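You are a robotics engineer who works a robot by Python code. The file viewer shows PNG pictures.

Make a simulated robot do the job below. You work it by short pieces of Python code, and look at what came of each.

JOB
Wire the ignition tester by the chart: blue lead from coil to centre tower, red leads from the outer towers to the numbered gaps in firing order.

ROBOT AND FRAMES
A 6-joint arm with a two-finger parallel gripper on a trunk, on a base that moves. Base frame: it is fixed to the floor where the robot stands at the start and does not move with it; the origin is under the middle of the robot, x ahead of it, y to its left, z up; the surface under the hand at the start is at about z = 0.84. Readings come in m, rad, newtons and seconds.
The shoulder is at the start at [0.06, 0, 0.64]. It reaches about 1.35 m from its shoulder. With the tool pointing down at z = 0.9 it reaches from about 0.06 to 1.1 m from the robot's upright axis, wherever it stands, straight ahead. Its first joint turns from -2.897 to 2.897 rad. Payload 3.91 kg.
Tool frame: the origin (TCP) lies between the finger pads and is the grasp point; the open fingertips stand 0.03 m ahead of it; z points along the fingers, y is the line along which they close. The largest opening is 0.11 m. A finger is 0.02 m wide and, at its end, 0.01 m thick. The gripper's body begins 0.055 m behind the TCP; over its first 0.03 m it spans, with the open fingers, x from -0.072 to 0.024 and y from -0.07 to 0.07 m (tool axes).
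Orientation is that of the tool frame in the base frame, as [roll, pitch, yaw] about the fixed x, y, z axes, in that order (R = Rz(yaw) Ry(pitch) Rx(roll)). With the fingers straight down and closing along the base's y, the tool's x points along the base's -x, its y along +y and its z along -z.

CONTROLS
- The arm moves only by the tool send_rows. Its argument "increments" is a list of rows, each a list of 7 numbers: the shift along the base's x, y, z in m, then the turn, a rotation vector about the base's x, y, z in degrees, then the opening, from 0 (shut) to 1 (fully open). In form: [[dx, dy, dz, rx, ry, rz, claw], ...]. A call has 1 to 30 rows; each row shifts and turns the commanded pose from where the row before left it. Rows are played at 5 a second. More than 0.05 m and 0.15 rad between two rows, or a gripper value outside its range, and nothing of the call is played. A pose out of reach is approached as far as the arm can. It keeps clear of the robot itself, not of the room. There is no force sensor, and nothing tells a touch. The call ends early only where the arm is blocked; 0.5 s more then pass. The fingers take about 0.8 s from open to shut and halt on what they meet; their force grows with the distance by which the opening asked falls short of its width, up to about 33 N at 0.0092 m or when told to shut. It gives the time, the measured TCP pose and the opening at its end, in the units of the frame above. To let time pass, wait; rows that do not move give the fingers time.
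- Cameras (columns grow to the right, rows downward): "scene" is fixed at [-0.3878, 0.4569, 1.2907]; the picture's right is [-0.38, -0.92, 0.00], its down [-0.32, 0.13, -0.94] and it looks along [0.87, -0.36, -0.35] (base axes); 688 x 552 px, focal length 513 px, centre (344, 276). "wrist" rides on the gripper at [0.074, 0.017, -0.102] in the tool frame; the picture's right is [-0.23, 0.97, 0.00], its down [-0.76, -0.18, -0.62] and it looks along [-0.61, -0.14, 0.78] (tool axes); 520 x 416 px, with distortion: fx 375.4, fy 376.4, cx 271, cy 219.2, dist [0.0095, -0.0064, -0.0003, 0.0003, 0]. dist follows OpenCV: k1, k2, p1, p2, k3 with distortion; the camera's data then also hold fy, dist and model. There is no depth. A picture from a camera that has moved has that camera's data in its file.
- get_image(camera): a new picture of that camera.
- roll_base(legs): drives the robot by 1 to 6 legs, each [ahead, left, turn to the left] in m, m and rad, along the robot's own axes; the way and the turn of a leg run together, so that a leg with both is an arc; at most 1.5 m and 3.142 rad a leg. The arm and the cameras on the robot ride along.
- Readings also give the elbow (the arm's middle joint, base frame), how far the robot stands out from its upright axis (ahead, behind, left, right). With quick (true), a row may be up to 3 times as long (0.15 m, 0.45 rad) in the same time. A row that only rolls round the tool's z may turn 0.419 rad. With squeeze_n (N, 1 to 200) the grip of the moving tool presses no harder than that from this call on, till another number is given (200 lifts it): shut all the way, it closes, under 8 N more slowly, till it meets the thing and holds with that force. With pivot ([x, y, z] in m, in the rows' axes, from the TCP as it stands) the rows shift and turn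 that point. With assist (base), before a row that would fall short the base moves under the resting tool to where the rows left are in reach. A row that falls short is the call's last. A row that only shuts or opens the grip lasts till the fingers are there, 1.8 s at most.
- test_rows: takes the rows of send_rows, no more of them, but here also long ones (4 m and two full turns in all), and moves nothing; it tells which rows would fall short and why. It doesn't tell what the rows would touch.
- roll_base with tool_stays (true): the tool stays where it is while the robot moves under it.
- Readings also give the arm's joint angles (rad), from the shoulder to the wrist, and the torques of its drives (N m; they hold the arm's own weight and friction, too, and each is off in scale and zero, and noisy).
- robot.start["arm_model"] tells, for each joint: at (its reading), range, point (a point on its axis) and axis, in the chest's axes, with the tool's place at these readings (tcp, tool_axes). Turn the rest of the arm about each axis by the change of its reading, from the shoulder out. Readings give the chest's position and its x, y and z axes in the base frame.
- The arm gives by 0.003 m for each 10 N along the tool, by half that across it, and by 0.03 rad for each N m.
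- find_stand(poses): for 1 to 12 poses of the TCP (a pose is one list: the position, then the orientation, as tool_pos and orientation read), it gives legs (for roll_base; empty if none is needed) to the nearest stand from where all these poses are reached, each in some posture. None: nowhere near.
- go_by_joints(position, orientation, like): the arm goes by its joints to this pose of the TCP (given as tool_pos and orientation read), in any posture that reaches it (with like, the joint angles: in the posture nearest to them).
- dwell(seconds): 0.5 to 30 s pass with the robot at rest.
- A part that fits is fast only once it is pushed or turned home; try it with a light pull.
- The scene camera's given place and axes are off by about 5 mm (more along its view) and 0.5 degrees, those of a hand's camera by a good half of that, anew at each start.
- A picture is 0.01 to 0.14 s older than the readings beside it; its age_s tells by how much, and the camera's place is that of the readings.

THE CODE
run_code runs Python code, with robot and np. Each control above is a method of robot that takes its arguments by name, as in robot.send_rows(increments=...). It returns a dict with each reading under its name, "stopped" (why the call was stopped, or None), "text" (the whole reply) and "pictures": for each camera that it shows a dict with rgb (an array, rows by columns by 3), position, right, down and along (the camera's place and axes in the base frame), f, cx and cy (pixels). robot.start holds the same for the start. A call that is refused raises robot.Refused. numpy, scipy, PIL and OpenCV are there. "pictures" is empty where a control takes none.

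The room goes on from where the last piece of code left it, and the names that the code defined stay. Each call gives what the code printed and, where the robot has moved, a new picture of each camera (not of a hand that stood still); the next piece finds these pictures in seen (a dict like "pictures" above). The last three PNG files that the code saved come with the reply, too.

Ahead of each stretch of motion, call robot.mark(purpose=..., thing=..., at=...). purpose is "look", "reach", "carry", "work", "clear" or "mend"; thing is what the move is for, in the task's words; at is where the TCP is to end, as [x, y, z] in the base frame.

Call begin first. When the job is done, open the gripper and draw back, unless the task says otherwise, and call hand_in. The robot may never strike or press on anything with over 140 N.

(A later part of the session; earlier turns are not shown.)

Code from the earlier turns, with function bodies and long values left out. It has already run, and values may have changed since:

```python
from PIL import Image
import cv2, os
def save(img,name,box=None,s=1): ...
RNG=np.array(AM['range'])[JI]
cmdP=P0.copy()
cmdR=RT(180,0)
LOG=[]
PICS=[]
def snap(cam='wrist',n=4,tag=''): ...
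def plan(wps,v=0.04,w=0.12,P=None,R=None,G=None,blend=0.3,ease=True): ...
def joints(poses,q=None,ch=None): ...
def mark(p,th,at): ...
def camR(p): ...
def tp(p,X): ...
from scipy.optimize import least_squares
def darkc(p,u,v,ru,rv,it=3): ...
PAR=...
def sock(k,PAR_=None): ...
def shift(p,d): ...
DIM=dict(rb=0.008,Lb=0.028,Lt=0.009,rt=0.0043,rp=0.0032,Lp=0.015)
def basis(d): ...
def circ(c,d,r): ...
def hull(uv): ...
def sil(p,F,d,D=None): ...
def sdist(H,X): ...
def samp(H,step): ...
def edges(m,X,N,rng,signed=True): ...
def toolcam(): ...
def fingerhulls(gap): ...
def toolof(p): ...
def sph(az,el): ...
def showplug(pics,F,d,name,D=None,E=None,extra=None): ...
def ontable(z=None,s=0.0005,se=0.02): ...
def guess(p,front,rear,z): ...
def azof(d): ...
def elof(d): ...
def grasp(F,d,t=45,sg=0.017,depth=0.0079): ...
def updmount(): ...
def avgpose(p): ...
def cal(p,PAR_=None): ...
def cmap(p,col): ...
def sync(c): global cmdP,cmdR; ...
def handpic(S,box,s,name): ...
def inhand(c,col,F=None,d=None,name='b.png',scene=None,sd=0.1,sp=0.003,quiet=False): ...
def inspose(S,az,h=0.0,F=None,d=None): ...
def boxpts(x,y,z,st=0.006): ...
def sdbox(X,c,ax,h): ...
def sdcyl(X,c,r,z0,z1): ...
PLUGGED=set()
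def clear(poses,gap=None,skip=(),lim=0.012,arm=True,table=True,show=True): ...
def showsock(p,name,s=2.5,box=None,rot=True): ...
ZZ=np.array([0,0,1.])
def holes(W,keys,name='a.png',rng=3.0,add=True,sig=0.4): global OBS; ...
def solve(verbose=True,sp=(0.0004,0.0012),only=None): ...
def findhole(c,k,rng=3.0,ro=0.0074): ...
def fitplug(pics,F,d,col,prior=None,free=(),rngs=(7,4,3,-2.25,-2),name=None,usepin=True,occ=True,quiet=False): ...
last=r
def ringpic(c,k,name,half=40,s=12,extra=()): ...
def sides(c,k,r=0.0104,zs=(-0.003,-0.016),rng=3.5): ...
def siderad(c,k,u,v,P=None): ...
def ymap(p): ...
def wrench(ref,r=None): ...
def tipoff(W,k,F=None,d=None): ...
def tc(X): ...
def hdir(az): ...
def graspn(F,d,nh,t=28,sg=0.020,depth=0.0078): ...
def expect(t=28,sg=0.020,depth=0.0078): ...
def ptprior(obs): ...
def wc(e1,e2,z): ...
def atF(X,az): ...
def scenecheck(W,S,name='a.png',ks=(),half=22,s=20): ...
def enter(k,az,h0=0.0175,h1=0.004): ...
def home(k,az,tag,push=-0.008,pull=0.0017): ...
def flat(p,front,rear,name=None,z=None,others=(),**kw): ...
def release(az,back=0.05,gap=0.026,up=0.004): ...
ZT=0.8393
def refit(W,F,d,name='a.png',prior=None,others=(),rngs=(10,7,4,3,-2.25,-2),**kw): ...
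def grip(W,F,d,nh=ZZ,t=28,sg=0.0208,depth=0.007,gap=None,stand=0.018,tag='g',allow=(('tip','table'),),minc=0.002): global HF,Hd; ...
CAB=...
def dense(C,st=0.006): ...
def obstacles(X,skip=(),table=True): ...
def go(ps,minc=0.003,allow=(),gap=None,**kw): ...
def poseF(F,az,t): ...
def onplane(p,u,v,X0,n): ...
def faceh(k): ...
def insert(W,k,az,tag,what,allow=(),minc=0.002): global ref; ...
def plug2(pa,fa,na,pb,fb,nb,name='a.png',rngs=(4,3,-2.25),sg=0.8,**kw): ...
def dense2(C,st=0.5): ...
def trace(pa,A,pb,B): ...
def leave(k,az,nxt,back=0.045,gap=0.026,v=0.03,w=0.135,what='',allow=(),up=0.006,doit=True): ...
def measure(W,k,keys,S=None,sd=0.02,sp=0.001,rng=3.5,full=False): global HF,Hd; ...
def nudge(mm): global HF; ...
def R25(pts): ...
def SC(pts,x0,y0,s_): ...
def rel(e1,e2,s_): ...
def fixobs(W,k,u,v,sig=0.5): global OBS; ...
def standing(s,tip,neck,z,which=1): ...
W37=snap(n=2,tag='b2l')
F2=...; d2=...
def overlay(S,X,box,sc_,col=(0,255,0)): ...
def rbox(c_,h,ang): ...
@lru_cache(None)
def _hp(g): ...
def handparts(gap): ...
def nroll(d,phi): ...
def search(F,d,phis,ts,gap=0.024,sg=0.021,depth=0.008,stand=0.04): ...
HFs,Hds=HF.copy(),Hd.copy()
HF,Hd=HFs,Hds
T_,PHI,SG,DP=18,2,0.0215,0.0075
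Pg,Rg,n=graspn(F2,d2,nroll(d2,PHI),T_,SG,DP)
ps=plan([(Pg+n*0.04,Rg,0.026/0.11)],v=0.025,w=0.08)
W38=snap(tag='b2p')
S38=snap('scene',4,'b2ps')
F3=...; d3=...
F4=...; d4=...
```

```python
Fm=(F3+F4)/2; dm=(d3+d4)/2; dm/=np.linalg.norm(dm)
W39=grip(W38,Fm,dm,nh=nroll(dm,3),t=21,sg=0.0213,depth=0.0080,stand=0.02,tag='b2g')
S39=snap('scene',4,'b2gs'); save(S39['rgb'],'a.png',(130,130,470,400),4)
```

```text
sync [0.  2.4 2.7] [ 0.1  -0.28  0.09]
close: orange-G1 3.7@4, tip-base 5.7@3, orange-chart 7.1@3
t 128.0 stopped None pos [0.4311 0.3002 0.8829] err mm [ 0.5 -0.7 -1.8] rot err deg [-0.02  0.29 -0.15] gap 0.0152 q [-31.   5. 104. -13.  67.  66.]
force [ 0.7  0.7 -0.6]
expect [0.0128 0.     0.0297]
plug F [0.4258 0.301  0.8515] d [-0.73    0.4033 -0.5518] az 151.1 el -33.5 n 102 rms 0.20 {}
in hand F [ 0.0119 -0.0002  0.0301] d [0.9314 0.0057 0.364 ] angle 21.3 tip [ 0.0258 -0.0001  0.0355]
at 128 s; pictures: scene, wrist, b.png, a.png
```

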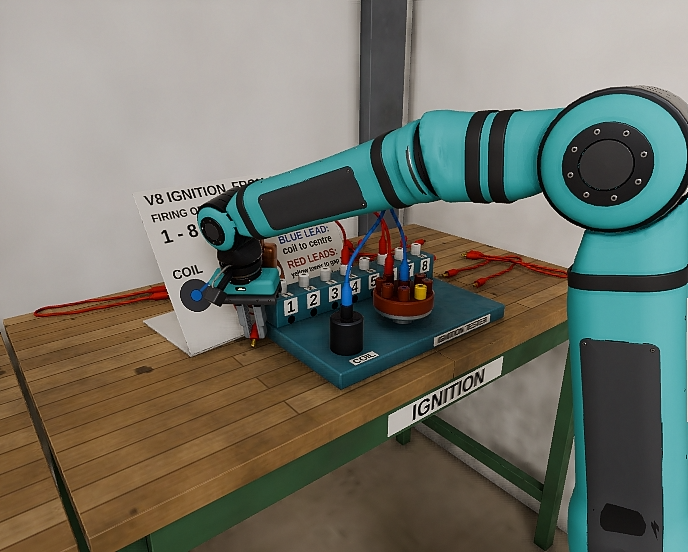

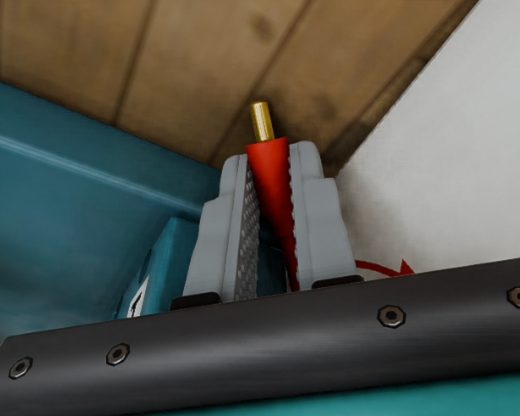

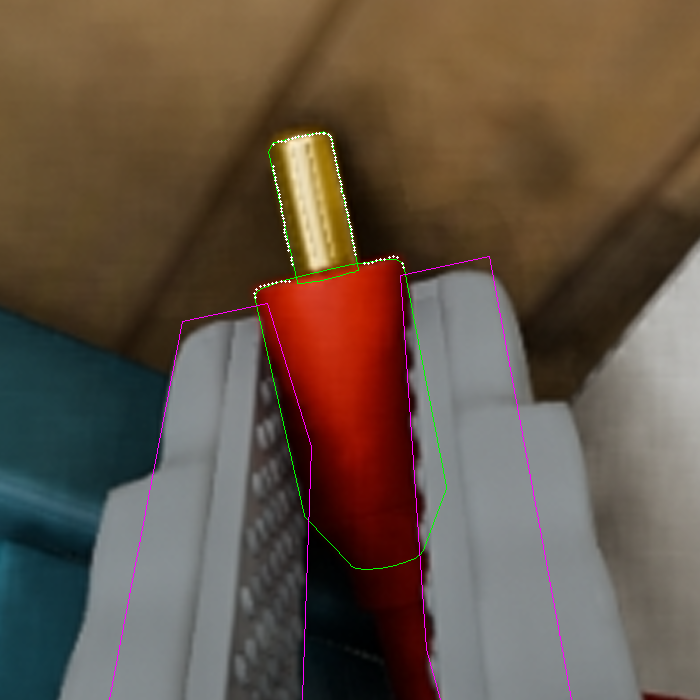

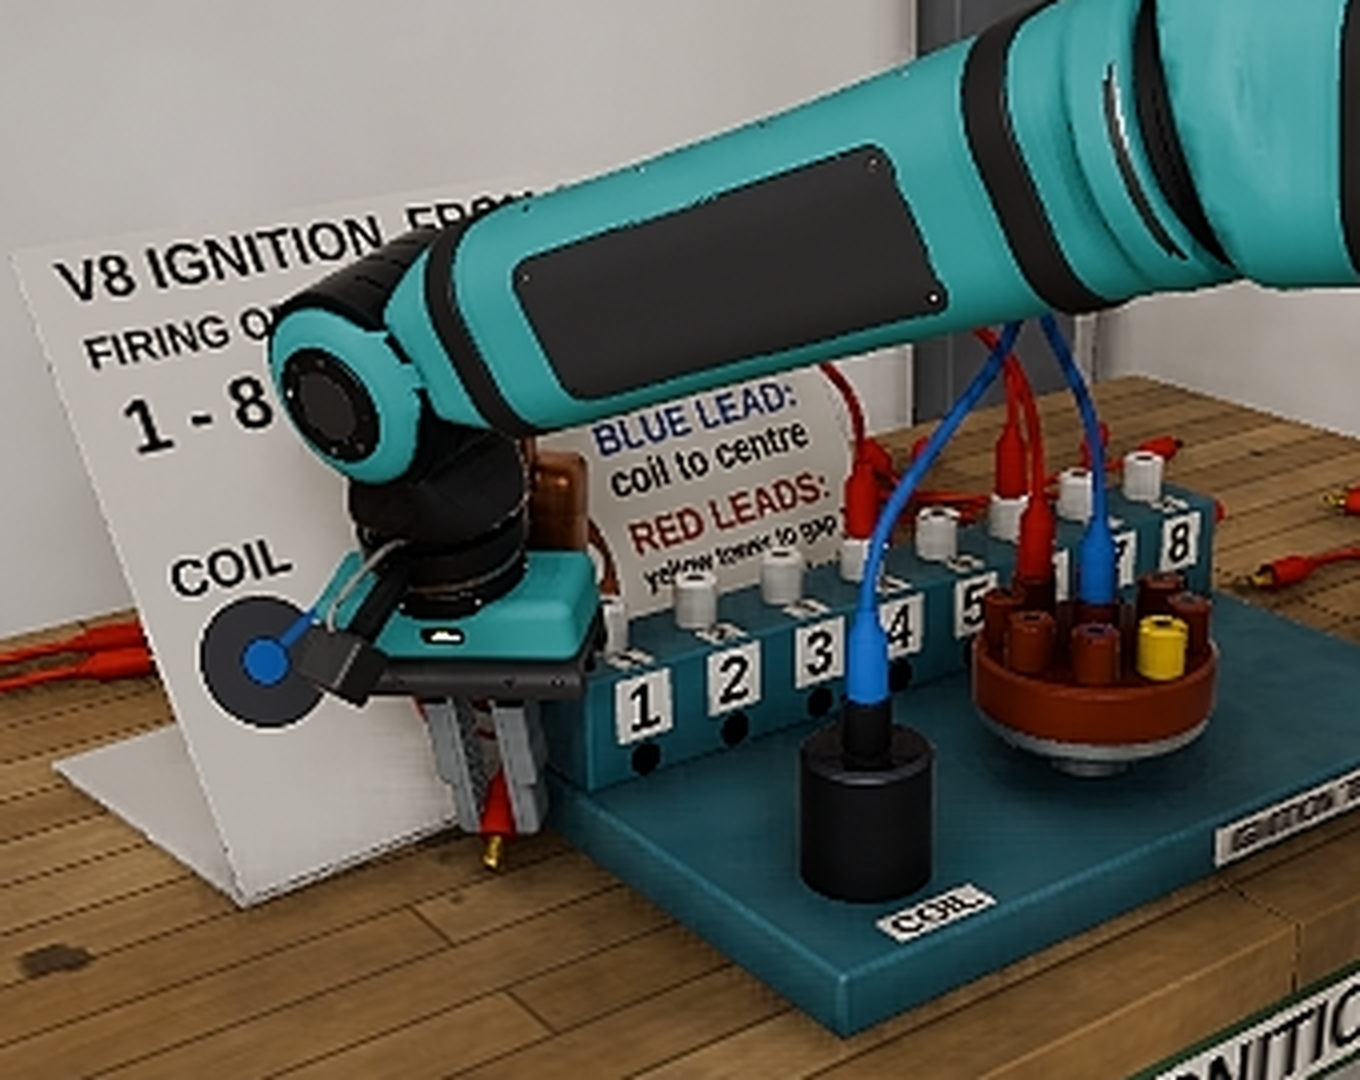

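```python
AZ=168
Fw=cmdP+cmdR@HF; nn=nroll(dm,3)
tI=np.degrees(np.arctan2(Hd[2],Hd[0]))-90
Ph,Rh=inspose(sock('T2'),AZ,0.03)
wps=[(cmdP+nn*0.045,cmdR,0),(*poseF(wc(-0.265,0.07,0.98),155,-25),0),(*poseF(wc(-0.21,-0.03,1.055),162,-45),0),(*poseF(wc(-0.115,-0.075,1.025),168,-62),0),(Ph+hdir(AZ)*0.04+[0,0,0.008],Rh,0),(Ph,Rh,0)]
ps=plan(wps,v=0.035,w=0.11)
print(len(ps)); b=clear(ps,lim=0.02); print(np.degrees(joints(ps)).round(0)[::2])
print([tc(c) for c in CAB['blue']])
for P,R,g in ps: print(tc(P+R@(HF+Hd*0.015)),end=' ')
```

```text
16
close: orange-~blue 11.4@15, body-~blue 14.6@15, tip-~blue 15.3@15, orange-G1 16.0@0, tip-base 16.9@0, tip-plugC 17.3@15, orange-chart 18.6@0
[[-32.   5. 104. -13.  69.  66.]
 [-35.   0. 103. -17.  71.  68.]
 [-39.  -6. 104. -24.  71.  70.]
 [-42. -13. 109. -34.  70.  71.]
 [-45. -21. 114. -43.  68.  73.]
 [-42. -29. 124. -53.  59.  74.]
 [-34. -33. 132. -64.  46.  78.]
 [-24. -29. 134. -75.  35.  86.]]
[array([-0.148, -0.02 ,  0.034]), array([-0.135, -0.018,  0.072]), array([-0.088, -0.012,  0.105]), array([-0.056, -0.007,  0.145]), array([-0.055, -0.007,  0.18 ]), array([-0.042, -0.006,  0.134]), array([-0.009, -0.001,  0.089]), array([-0.001, -0.   ,  0.031])]
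[-0.257  0.118 -0.092] [-0.268  0.105 -0.063] [-0.27   0.09  -0.035] [-0.271  0.075 -0.006] [-0.268  0.057  0.02 ] [-0.255  0.034  0.039] [-0.24   0.01   0.056] [-0.226 -0.014  0.074] [-0.208 -0.035  0.085] [-0.179 -0.049  0.079] [-0.149 -0.062  0.07 ] [-0.12  -0.071  0.059] [-0.093 -0.06   0.045] [-0.068 -0.041  0.029] [-0.049 -0.015  0.018] [-0.041 -0.     0.015]
at 128 s; pictures: none, as the robot has not moved
```

```python
mark('carry','red lead from gap 4 to the third tower',inspose(sock('T2'),AZ,0)[0])
ref=last; go(ps); print(wrench(ref))
W40=snap(tag='b2h'); S40=snap('scene',4,'b2hs')
showsock(cal(W40),'a.png',s=2.5,rot=False)
save(S40['rgb'],'b.png',(200,130,480,400),4)
```

```text
close: orange-~blue 11.4@15
t 132.4 stopped None pos [0.3307 0.0785 0.9986] err mm [ 0.4  0.2 -4.4] rot err deg [0.26 0.31 0.04] gap 0.0152 q [-22. -27. 134. -76.  33.  88.]
[-64.4   7.4  16.4]
at 132 s; pictures: scene, wrist, a.png, b.png
```

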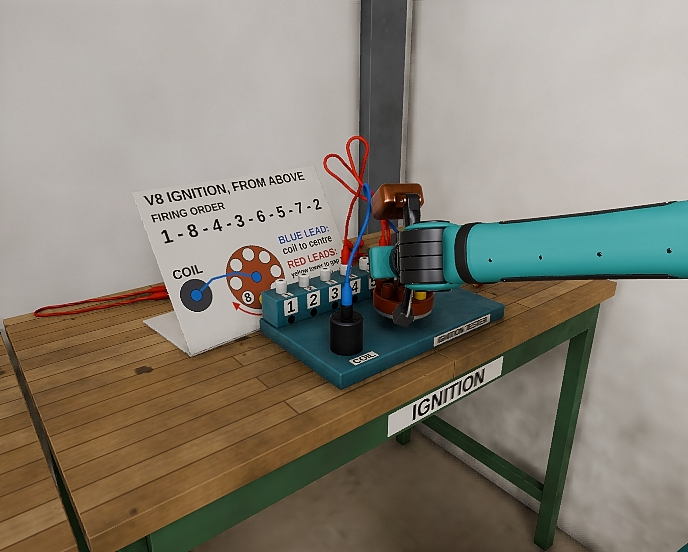

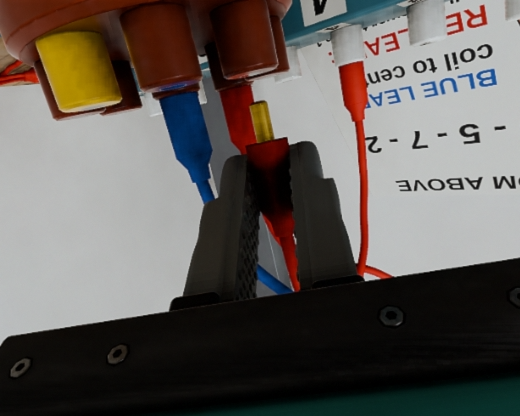

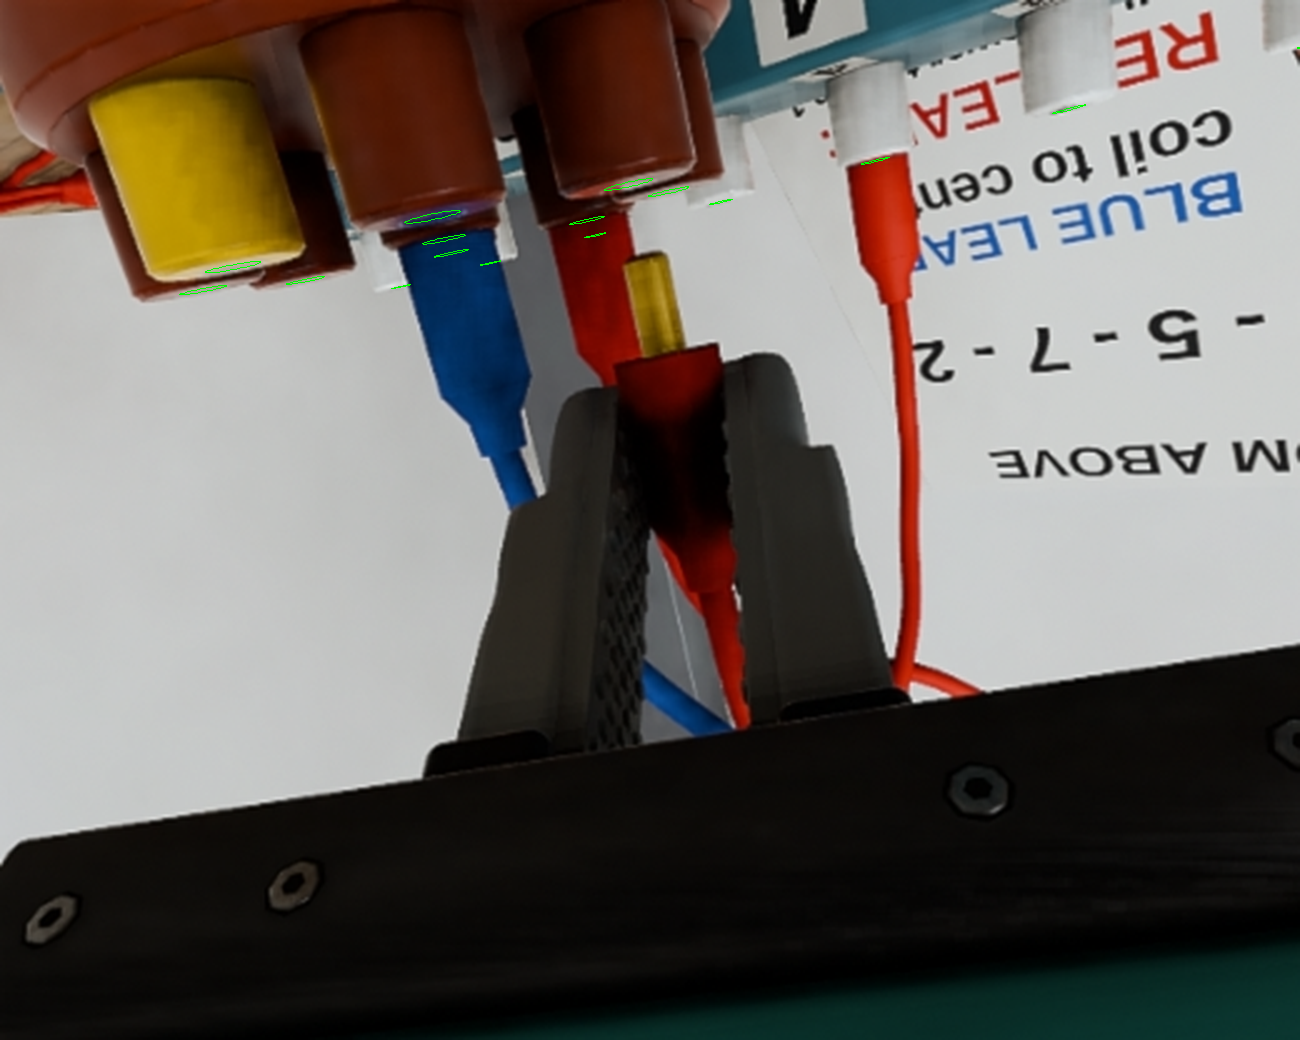

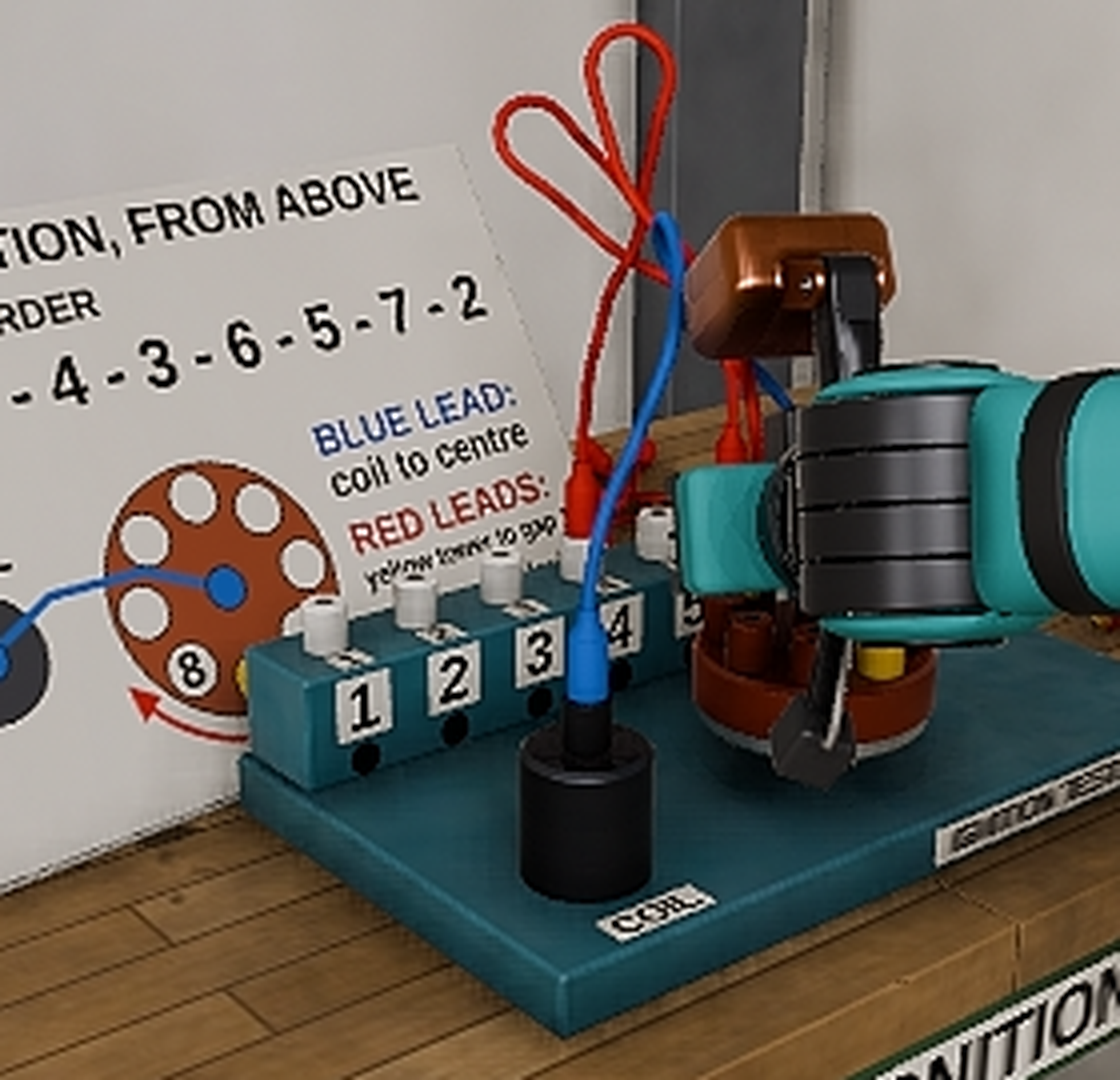

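```python
def sidefit(W,keys,name='a.png',sp=(0.0005,0.0012)):
    tag='c_'+W['tag']; PAR[tag]=np.zeros(6); c=cal(W); ob=[]
    for k in keys:
        o=sides(c,k,r=0.0104 if k[0]!='G' else 0.0095,zs=(-0.003,-0.013))
        print(k,[None if x is None else (round(x[1],2),int(x[2]),round(x[3],2)) for x in o],end='; ')
        if o[0] is not None and o[1] is not None: ob.append((k,o[0][0],o[1][0]))
    print()
    def res(x):
        c=cal(W,{**PAR,tag:x}); r=[]
        for k,a,b in ob: r.append((siderad(c,k,*a)-siderad(c,k,*b))/2/np.linalg.norm(sock(k)-c['position'])*375/0.3)
        return np.r_[r,x/np.r_[[sp[0]]*3,[sp[1]]*3]]
    print('before',(res(np.zeros(6))[:len(ob)]*0.3).round(2))
    s=least_squares(res,np.zeros(6),x_scale=0.001,loss='soft_l1',f_scale=2); PAR[tag]=s.x
    print('after',(res(s.x)[:len(ob)]*0.3).round(2),s.x.round(4),'radii',[round((siderad(cal(W),k,*a)+siderad(cal(W),k,*b))*500,2) for k,a,b in ob])
sidefit(W40,['T0','T1','T2','G4','G3'])
HF0,Hd0=HF.copy(),Hd.copy()
HF,Hd=inhand(cal(W40),'red',sd=0.02,sp=0.001,name='b.png'); tipoff(W40,'T2')
c=cal(W40); Pt,Rt=toolof(c); ringpic(c,'T2','a.png',half=60,s=8,extra=sil(c,Pt+Rt@HF,Rt@Hd))
```

```text
T0 [(np.float64(-0.19), 16, np.float64(0.15)), (np.float64(0.95), 16, np.float64(1.09))]; T1 [(np.float64(-0.1), 14, np.float64(0.2)), (np.float64(-0.06), 4, np.float64(0.25))]; T2 [(np.float64(0.87), 15, np.float64(0.39)), (np.float64(0.3), 4, np.float64(0.04))]; G4 [(np.float64(1.92), 12, np.float64(0.26)), (np.float64(0.9), 10, np.float64(0.59))]; G3 [(np.float64(2.25), 12, np.float64(0.21)), (np.float64(0.82), 15, np.float64(0.63))]; 
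before [-0.43 -0.13  0.29  0.47  0.51]
after [-0.12 -0.05  0.09  0.12  0.02] [-0.     -0.0001  0.0005 -0.0001 -0.0003 -0.0001] radii [np.float64(10.47), np.float64(10.35), np.float64(10.54), np.float64(10.34), np.float64(10.32)]
plug F [0.3526 0.0732 0.9763] d [ 0.0117  0.0034 -0.9999] az 16.3 el -89.3 n 108 rms 0.24 {}
in hand F [ 0.0125 -0.0001  0.0293] d [0.9252 0.0085 0.3794] angle 22.3 tip [ 0.0263 -0.      0.035 ]
T2 tip - hole mm [-0.6  0.2 10.5] face z 25.4 axis [ 0.012  0.003 -1.   ]
at 132 s; pictures: b.png, a.png
```

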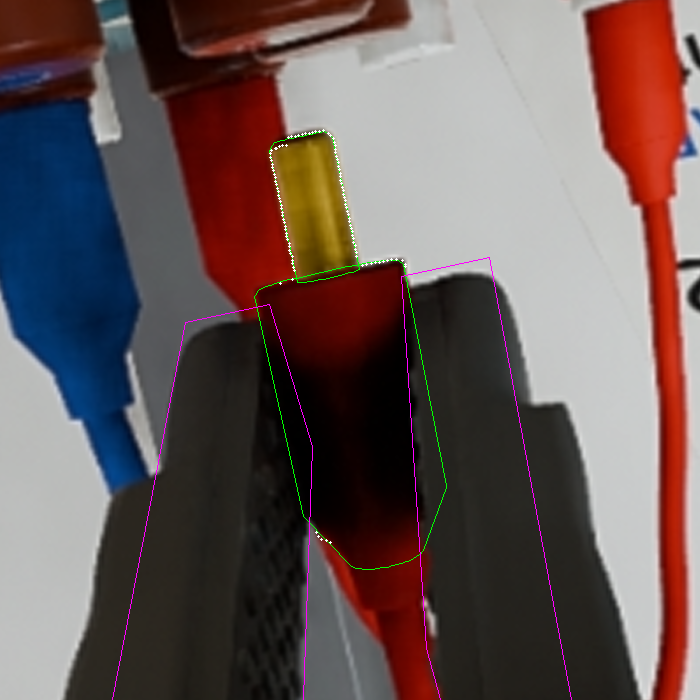

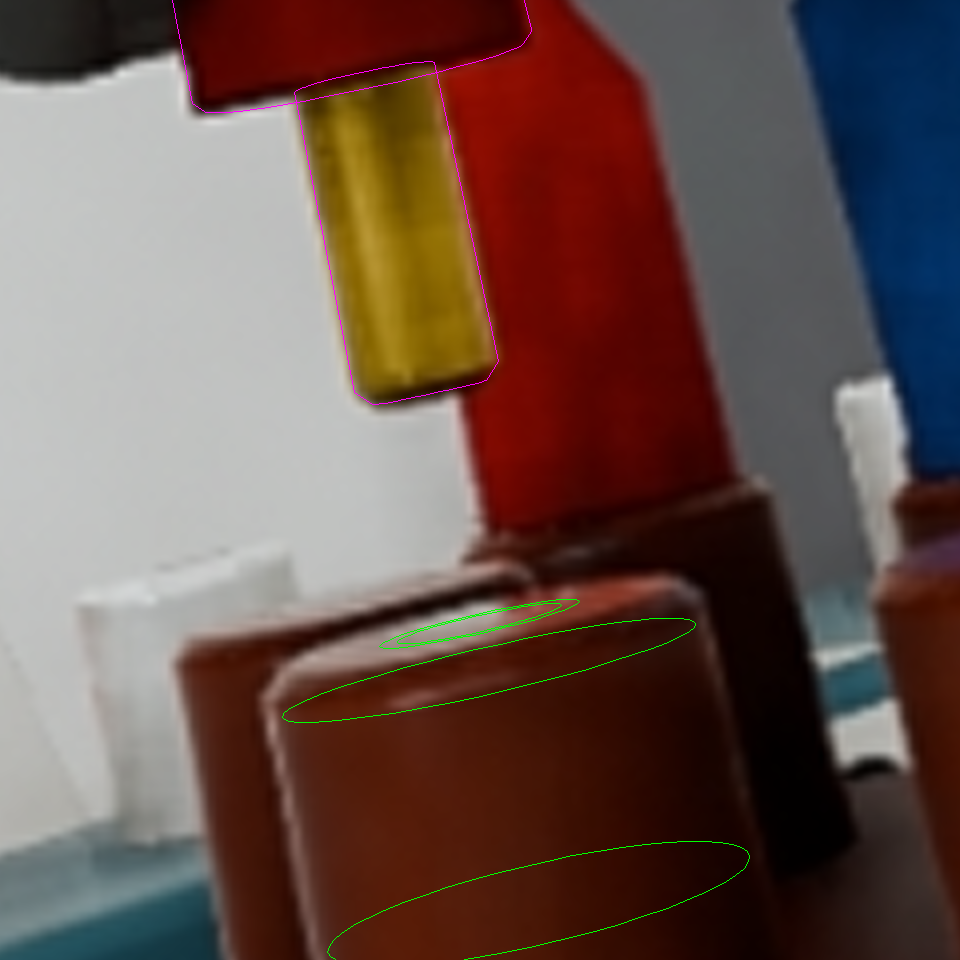

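```python
nudge(-0.4); tipoff(W40,'T2')
W41=insert(W40,'T2',AZ,'t2s','red plug into the third tower',allow=[('tip','T2')])
```

```text
T2 tip - hole mm [-0.2  0.1 10.5] face z 25.4 axis [ 0.012  0.003 -1.   ]
sync [ 0.2 -0.1 -4.2] [ 0.24  0.29 -0.05]
close: orange-~blue 0.7@7, tip-T2 6.4@7, body-~blue 8.2@5, tip-T1 11.2@7
t 134.5 stopped None pos [0.331  0.0773 0.9817] err mm [-0.1 -0.9  4.1] rot err deg [ 0.02 -0.56  0.09] gap 0.0152 q [-22. -26. 135. -79.  32.  91.]
force [3.6 1.4 4.2] face mm 8.3
t 135.8 stopped None pos [0.3303 0.0786 0.9742] err mm [-0.8  0.4  8.6] rot err deg [ 0.07 -1.15  0.23] gap 0.0152 q [-22. -26. 136. -82.  32.  94.]
force [ 7.8  1.4 20.1]
T2 tip - hole mm [  0.7   0.2 -13.3] face z 1.5 axis [ 0.021  0.001 -1.   ]
t 136.5 stopped None pos [0.3313 0.0775 0.9747] err mm [ 0.2 -0.7 -0.6] rot err deg [0.24 0.45 0.08] gap 0.0152 q [-22. -26. 136. -78.  32.  90.]
force [ 4.5  1.5 -9.8]
T2 tip - hole mm [ -0.1  -0.3 -14.1] face z 0.8 axis [-0.007  0.004 -1.   ]
at 136 s; pictures: scene, wrist, b.png
```

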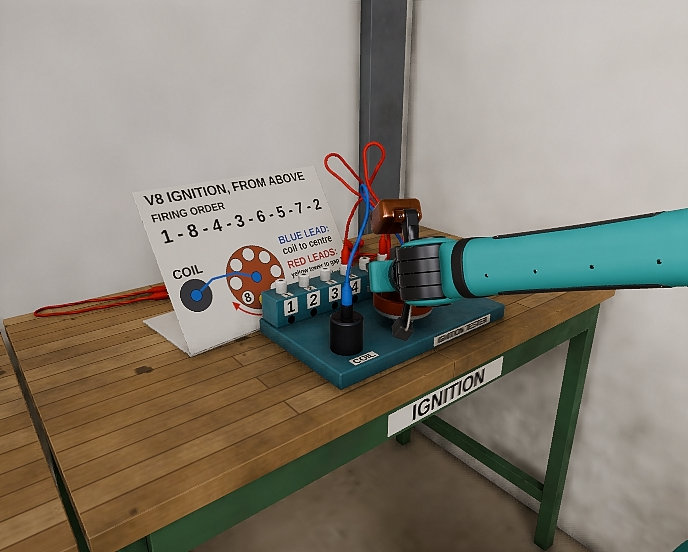

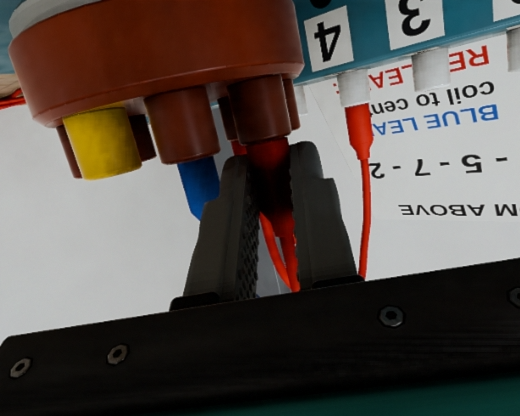

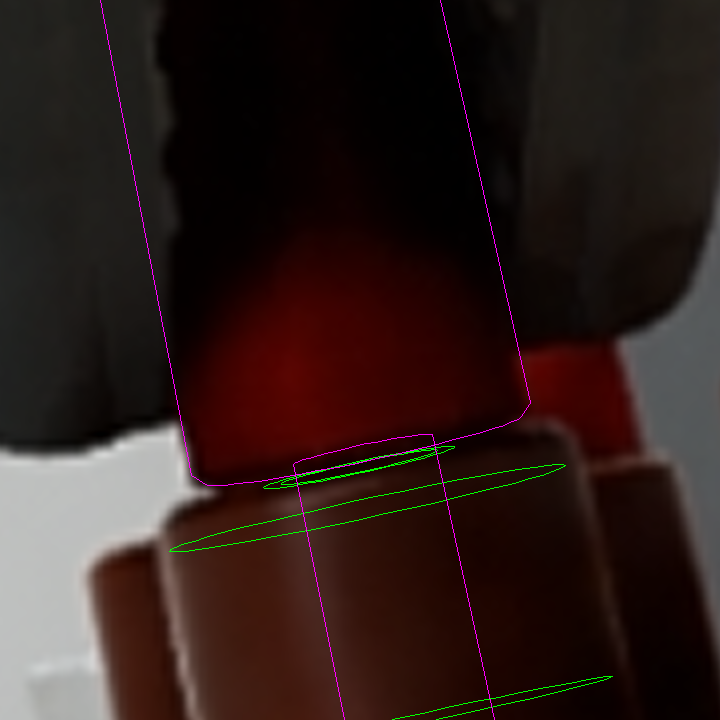

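```python
def zoom(p,u,v,half=30,s=12,gam=0.5,rot=True):
    n=2*half*s
    t=cv2.warpAffine(p['rgb'],np.array([[1/s,0,u-half],[0,1/s,v-half]]),(n,n),flags=cv2.INTER_CUBIC|cv2.WARP_INVERSE_MAP)
    t=(255*(t/255.)**gam).astype(np.uint8)
    return t[::-1,::-1] if rot else t
tags=[p['tag'] for p in PICS]; print(tags)
Wp=[p for p in PICS if p['tag']=='t2sp'][-1]
W41=snap(n=8,tag='t2s2')
Image.fromarray(np.hstack([zoom(Wp,268,140),zoom(W41,268,140)])).save('a.png')
for r in LOG[-14:]: print(round(r['time'],1) if 'time' in r else '', np.round(r['tool_pos'],4), np.round(r['joint torques'],1))
```

```text
['start', 'start', 'look1', 'look1', 'look2', 'look2', 'b1pre', 'b1pre', 'b1grip', 'b1grip', 'b1re', 'b1grip2', 'b1c1', 'b1c1', 'b1h1', 'b1h1', 'afterroll', 'k1', 'k1', 'k2', 'k3', 'k4', 'k5', 'k6', 'k6', 'b2pre', 'b2pre', 'b2grip', 'b2grip', 'c1', 'c1', 'c1', 'c2', 'c3p', 'c3', 'c3', 'c4', 'a1pre', 'a1pre', 'a1g', 'a1c', 'a1c', 'a1c', 'a1c2', 'g6a', 'g6a', 'g6a', 'g6bp', 'g6b', 'g6b', 'g6c', 'a2pre', 'a2pre', 'a2g', 't4a', 't4a', 't4a', 't4bp', 't4b', 't4c', 't4c', 't4c', 'b1p', 'b1g', 'b1c', 'b1c', 'g4a', 'g4a', 'g4bp', 'g4b', 'g4b', 'b2l', 'b2l', 'b2p', 'b2ps', 'b2g', 'b2gs', 'b2h', 'b2hs', 't2sp', 't2s']
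 [0.3676 0.5237 0.9169] [  1.5 -33.   -1.6 -21.5   0.5  -0.4   0.2]
 [0.3684 0.5242 0.8705] [  1.5 -31.7  -1.8 -18.    0.2   0.2   0.2]
 [0.3176 0.3101 1.0489] [  1.3 -21.9  -1.6 -21.4  -1.1   0.4   0.3]
 [0.4751 0.1134 1.0029] [  1.4 -21.8  -1.5 -21.6  -1.    0.1   0.3]
 [0.4748 0.1128 0.9802] [ -1.4 -18.9  -1.6 -19.7  -0.2  -0.7   0.4]
 [0.4745 0.112  0.9727] [ -2.   -9.9  -1.3 -10.7   2.3  -1.2   0.4]
 [0.4751 0.1119 0.9732] [ -1.  -24.7  -1.6 -25.6  -2.4  -0.6   0.6]
 [0.3694 0.3089 0.9704] [  1.4 -20.4  -1.1 -21.9  -0.1  -0.4   0.2]
 [0.4148 0.313  0.9195] [  1.  -28.5  -1.7 -21.6  -0.1  -0.2   0.2]
 [0.4311 0.3002 0.8829] [  0.7 -30.4  -1.7 -20.8  -0.3  -0.3   0.3]
 [0.3307 0.0785 0.9986] [  0.8   1.8  -1.6 -22.2  -0.6  -0.    0.3]
 [0.331  0.0773 0.9817] [  1.1   2.6  -1.4 -18.8   0.1   0.4   0.2]
 [0.3303 0.0786 0.9742] [ 1.2  8.6 -1.7 -7.   2.   0.2  0.2]
 [0.3313 0.0775 0.9747] [  1.5  -4.6  -1.7 -27.7  -1.6   0.4   0.3]
at 136 s; pictures: a.png
```

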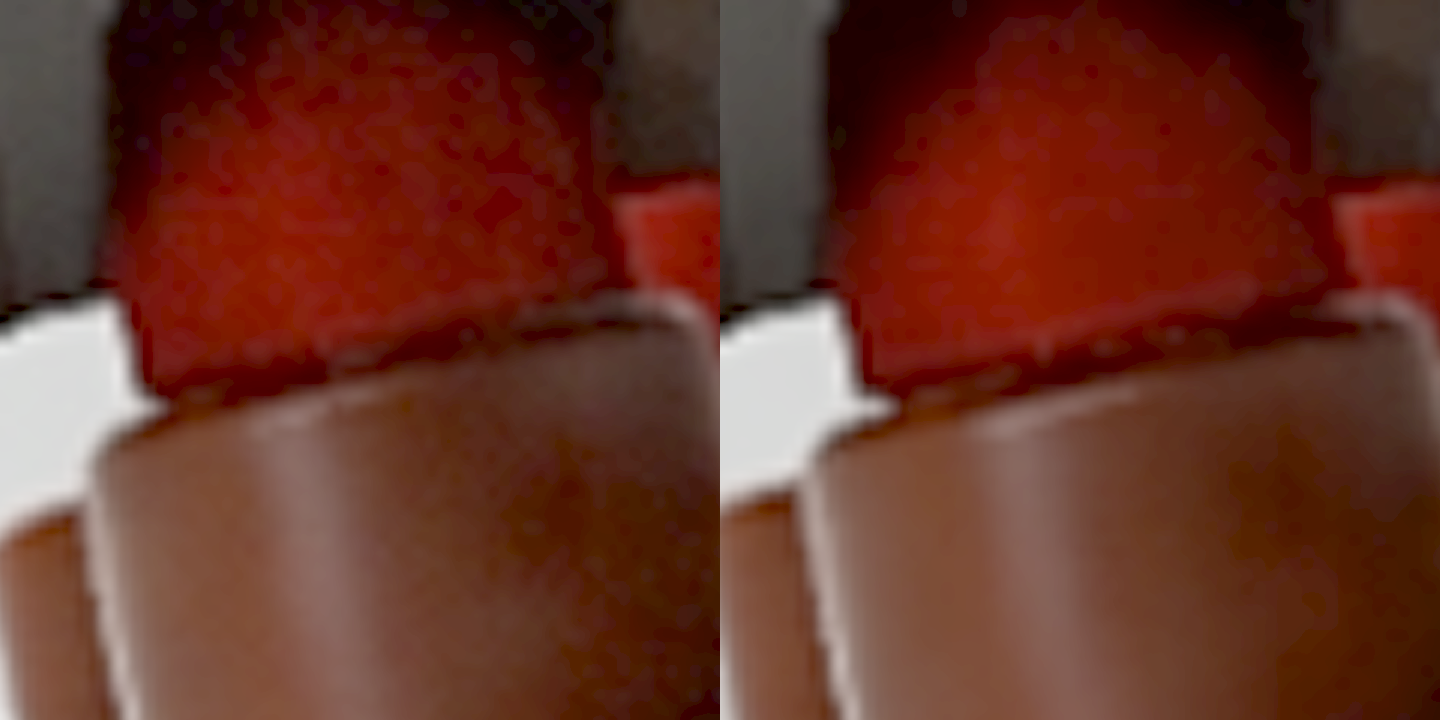

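```python
PLUGGED.add('T2')
print(np.degrees(RNG).round(0))
save(PICS[1]['rgb'],'a.png',None,2.5)
print([(i,p['tag'],p['cam']) for i,p in enumerate(PICS)][:8])
save(S38['rgb'],'b.png',(390,210,620,320),6)
wl=[p for p in PICS if p['tag'] in('look1','look2','a1pre','a2pre','t4c') and p['cam']=='wrist']
Image.fromarray(np.vstack([np.hstack([p['rgb'] for p in wl[:3]]),np.hstack([p['rgb'] for p in (wl[3:]+wl)[:3]])])).save('c.png'); print([p['tag'] for p in wl])
```

```text
[[-164.  164.]
 [ -84.  118.]
 [   2.  147.]
 [-164.  164.]
 [-115.  115.]
 [-172.  172.]]
[(0, 'start', 'scene'), (1, 'start', 'wrist'), (2, 'look1', 'wrist'), (3, 'look1', 'scene'), (4, 'look2', 'wrist'), (5, 'look2', 'scene'), (6, 'b1pre', 'wrist'), (7, 'b1pre', 'scene')]
['look1', 'look2', 'a1pre', 'a2pre', 't4c']
at 136 s; pictures: a.png, b.png, c.png
```

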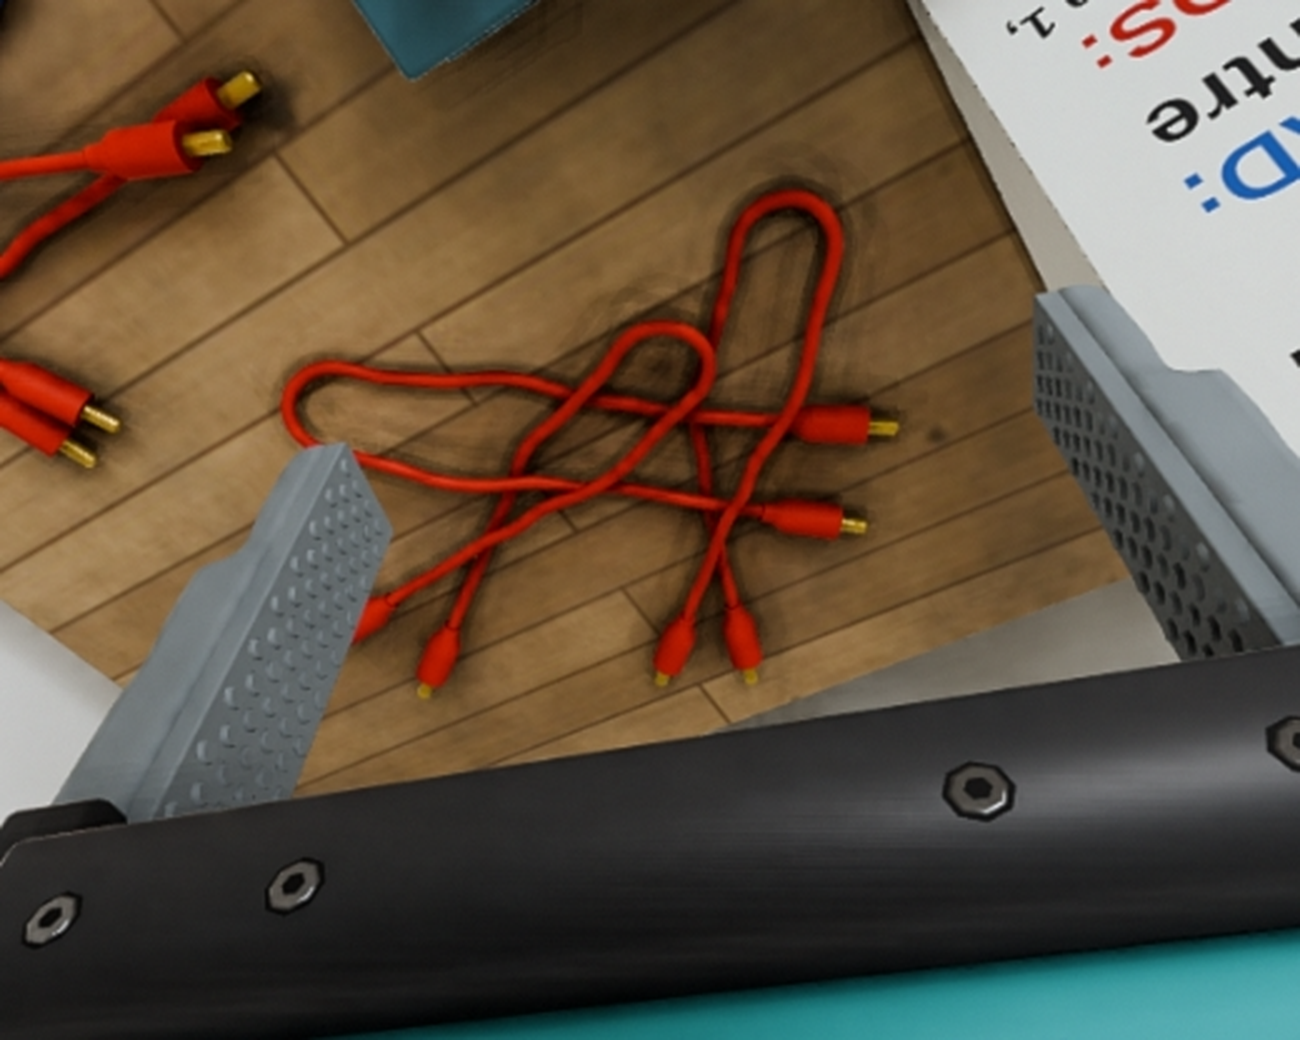

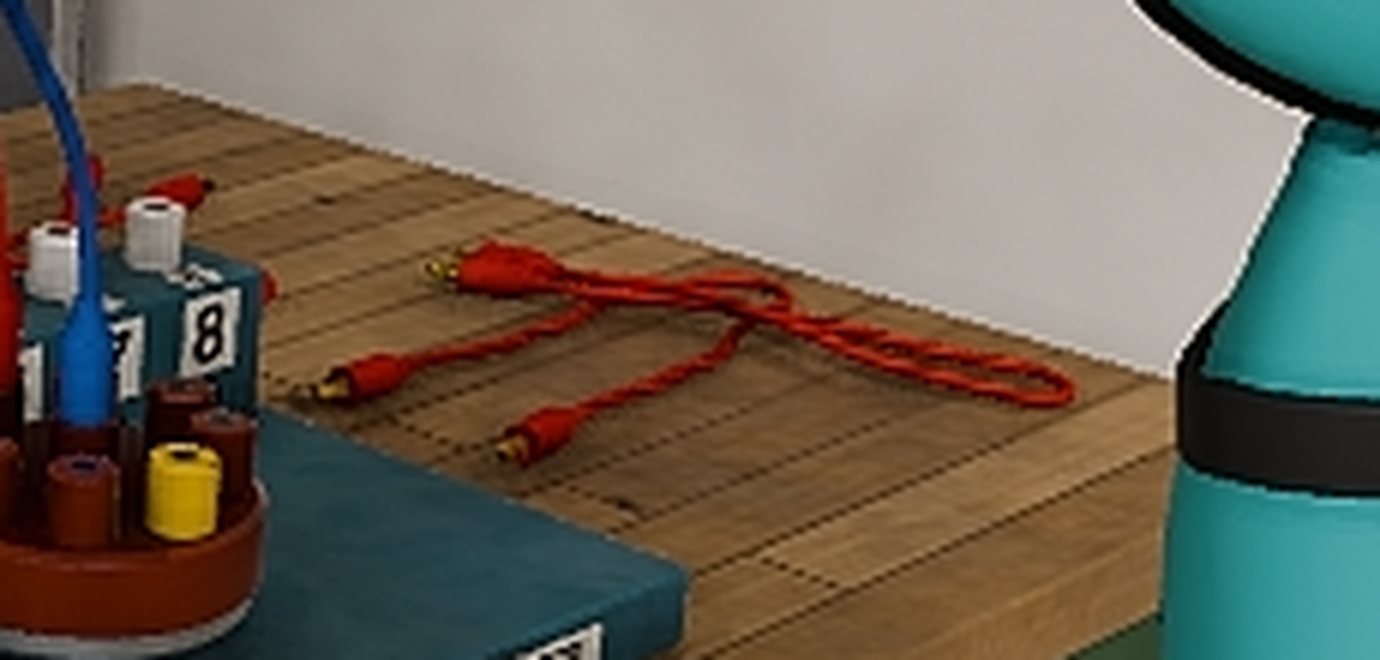

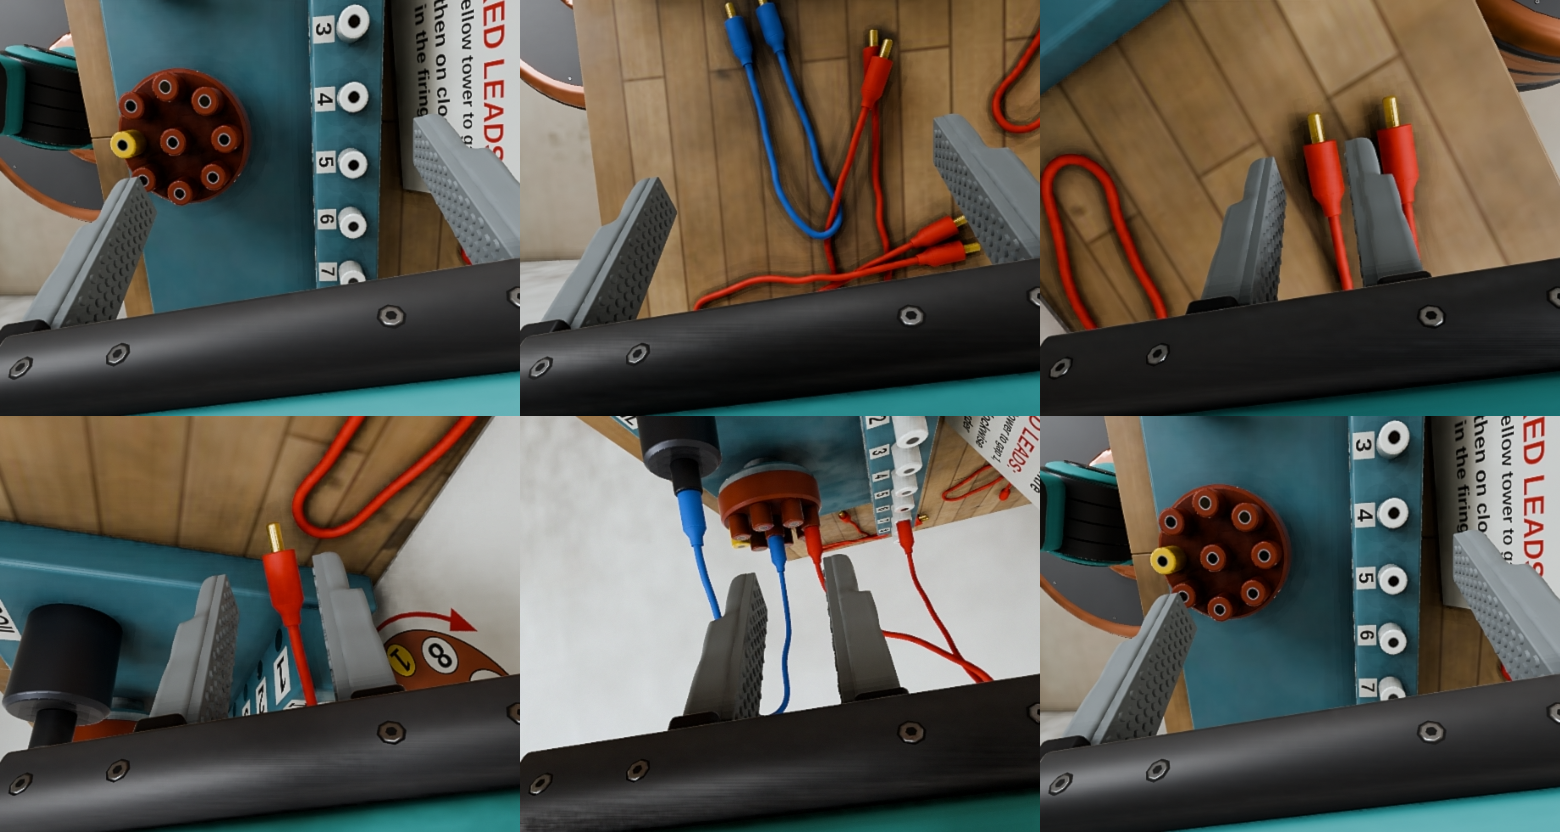

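```python
sc=cal(S38)
Fa,da=flat(sc,SC([(522,443)],390,210,6)[0],SC([(580,412)],390,210,6)[0],name='a.png',rngs=(2,-1.5))
Fb,db=flat(sc,SC([(345,383)],390,210,6)[0],SC([(412,362)],390,210,6)[0],name='b.png',rngs=(2,-1.5))
print(tc(Fa),tc(Fb))
HFs,Hds=HF.copy(),Hd.copy()
for t in (25,28):
    HF,Hd=expect(t,0.021,0.0076)
    for az in (222,228,234,240):
        ps=[(*inspose(sock('G5'),az,h),g) for h,g in((0.03,0),(0,0),(0,0.026/0.11))]
        b=clear(ps,lim=0.02,show=False); print(t,az,np.degrees(joints(ps)[1]).round(0),', '.join('%s-%s %.0f'%(h,o,m*1000) for (h,o),(m,i) in sorted(b.items(),key=lambda x:x[1][0])[:8]))
HF,Hd=HFs,Hds
print([tc(c) for c in CAB['X']])
```

```text
plug F [ 0.5035 -0.2342  0.8477] d [-0.4624  0.8867 -0.0001] az 117.5 el -0.0 n 20 rms 0.16 {}
plug F [ 0.5842 -0.2066  0.8477] d [-0.3063  0.9519 -0.0001] az 107.8 el -0.0 n 22 rms 0.26 {}
[ 0.296  0.059 -0.103] [ 0.292  0.144 -0.103]
25 222 [  11.   -6.  119. -103.  -48.   80.] body-~X -2, body-plugT4 -1, tip-G5 3, cam-T6 5, finger-plugG6 7, cam-cap 8, tip-plugG6 13, finger-~X 14
25 228 [  12.   -4.  118. -105.  -54.   78.] tip-G5 3, finger-plugG6 5, body-~X 6, body-plugT4 8, finger-~X 11, tip-plugG6 11, finger-G6 14, tip-G6 16
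25 234 [  13.   -2.  116. -106.  -60.   76.] finger-plugG6 2, tip-G5 3, finger-~X 8, tip-plugG6 9, body-~X 14, finger-G6 14, tip-G6 16, body-plugT4 17
25 240 [  14.   -0.  114. -108.  -66.   74.] finger-plugG6 -2, tip-G5 3, finger-~X 4, tip-plugG6 8, finger-G6 14, tip-G6 16, tip-~X 18, finger-G5 20
28 222 [  10.   -6.  118. -108.  -47.   85.] body-~X -2, body-plugT4 -0, tip-G5 3, cam-T6 6, finger-plugG6 7, finger-~X 13, tip-plugG6 13, orange-~X 14
28 228 [  11.   -4.  117. -109.  -54.   82.] tip-G5 3, finger-plugG6 5, body-~X 6, body-plugT4 8, finger-~X 10, tip-plugG6 11, finger-G6 16, orange-~X 16
28 234 [  12.   -2.  115. -110.  -60.   79.] finger-plugG6 2, tip-G5 3, finger-~X 7, tip-plugG6 9, body-~X 13, finger-G6 16, tip-G6 17, body-plugT4 17
28 240 [  13.   -1.  113. -112.  -66.   77.] finger-plugG6 -2, tip-G5 3, finger-~X 4, tip-plugG6 8, finger-G6 16, orange-~X 16, tip-G6 17, tip-~X 18
[array([-0.   ,  0.041,  0.04 ]), array([0.001, 0.045, 0.07 ]), array([-0.   ,  0.054,  0.091]), array([-0.008,  0.066,  0.107]), array([-0.013,  0.094,  0.123]), array([-0.034,  0.12 ,  0.134]), array([-0.055,  0.147,  0.153]), array([-0.069,  0.169,  0.172]), array([-0.068,  0.175,  0.195]), array([-0.04 ,  0.172,  0.195]), array([-0.013,  0.166,  0.168]), array([0.017, 0.159, 0.143]), array([0.037, 0.152, 0.114]), array([0.058, 0.145, 0.083]), array([0.072, 0.141, 0.06 ]), array([0.074, 0.14 , 0.037])]
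at 136 s; pictures: a.png, b.png
```

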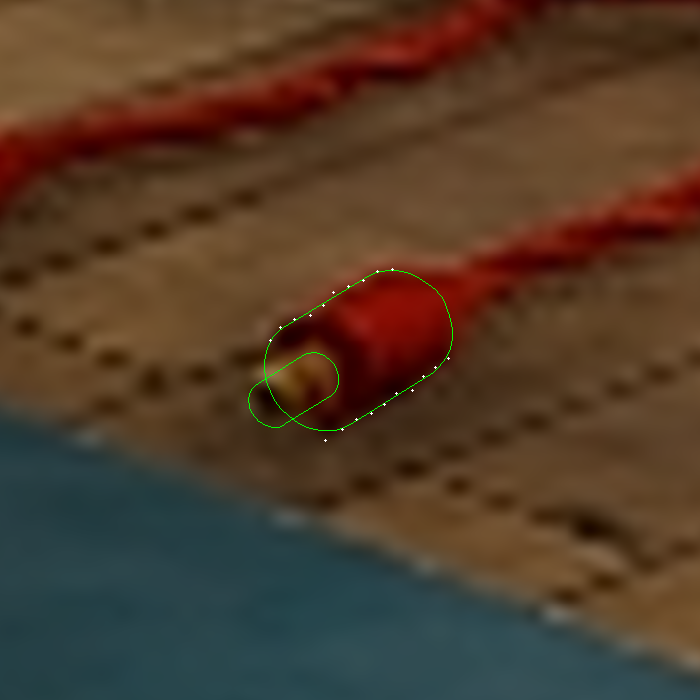

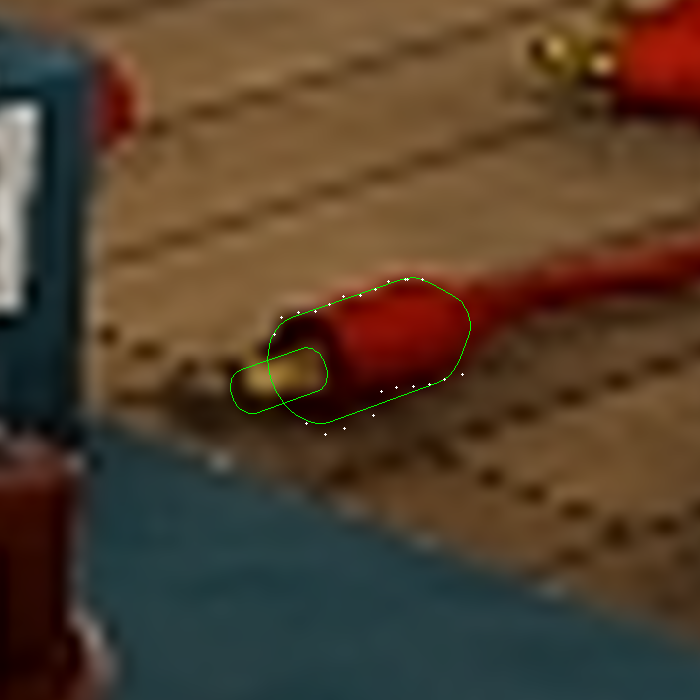

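```python
da=hdir(113); Pg,Rg,n=graspn(Fa,da,ZZ,26,0.021,0.0074)
g=0.03/0.11
nxt=[(*poseF(wc(-0.04,-0.105,1.01),165,-45),g),(*poseF(wc(0.12,-0.09,1.03),145,-12),g),(*poseF(wc(0.27,0.02,0.97),120,20),g),(Pg+n*0.05,Rg,g)]
ps=leave('T2',AZ,nxt,back=0.04,gap=0.026,v=0.038,w=0.135)
print(len(ps)); b=clear(ps,lim=0.02); print(np.degrees(joints(ps)).round(0))
```

```text
21
close: tip-plugT2 -1.4@0, orange-~blue 0.4@0, tip-T2 2.9@0, tip-T1 5.1@2, finger-plugT2 8.0@0, tip-plugC 8.6@1, body-~blue 11.4@0, finger-T1 12.6@1, tip-C 13.2@1, tip-~blue 18.2@1, finger-T2 18.4@0, body-plugK 19.5@0
[[-22. -26. 136. -79.  32.  91.]
 [-22. -26. 136. -79.  32.  91.]
 [-23. -27. 136. -78.  33.  90.]
 [-25. -28. 137. -77.  35.  90.]
 [-26. -30. 137. -76.  37.  89.]
 [-24. -32. 134. -57.  39.  70.]
 [-22. -33. 130. -41.  45.  56.]
 [-18. -33. 126. -30.  51.  45.]
 [-11. -31. 122. -21.  55.  37.]
 [ -4. -27. 119. -15.  60.  31.]
 [  2. -24. 115. -10.  66.  28.]
 [  7. -20. 111.  -7.  72.  25.]
 [ 11. -15. 107.  -5.  77.  24.]
 [ 14. -11. 103.  -2.  81.  25.]
 [ 17.  -6. 100.   1.  85.  26.]
 [ 20.  -1.  96.   4.  88.  28.]
 [ 22.   4.  93.   7.  92.  31.]
 [ 24.   9.  88.   9.  96.  33.]
 [ 25.  13.  86.  12.  98.  36.]
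 [ 26.  16.  85.  14.  98.  38.]
 [ 26.  18.  85.  17.  97.  40.]]
at 136 s; pictures: none, as the robot has not moved
```

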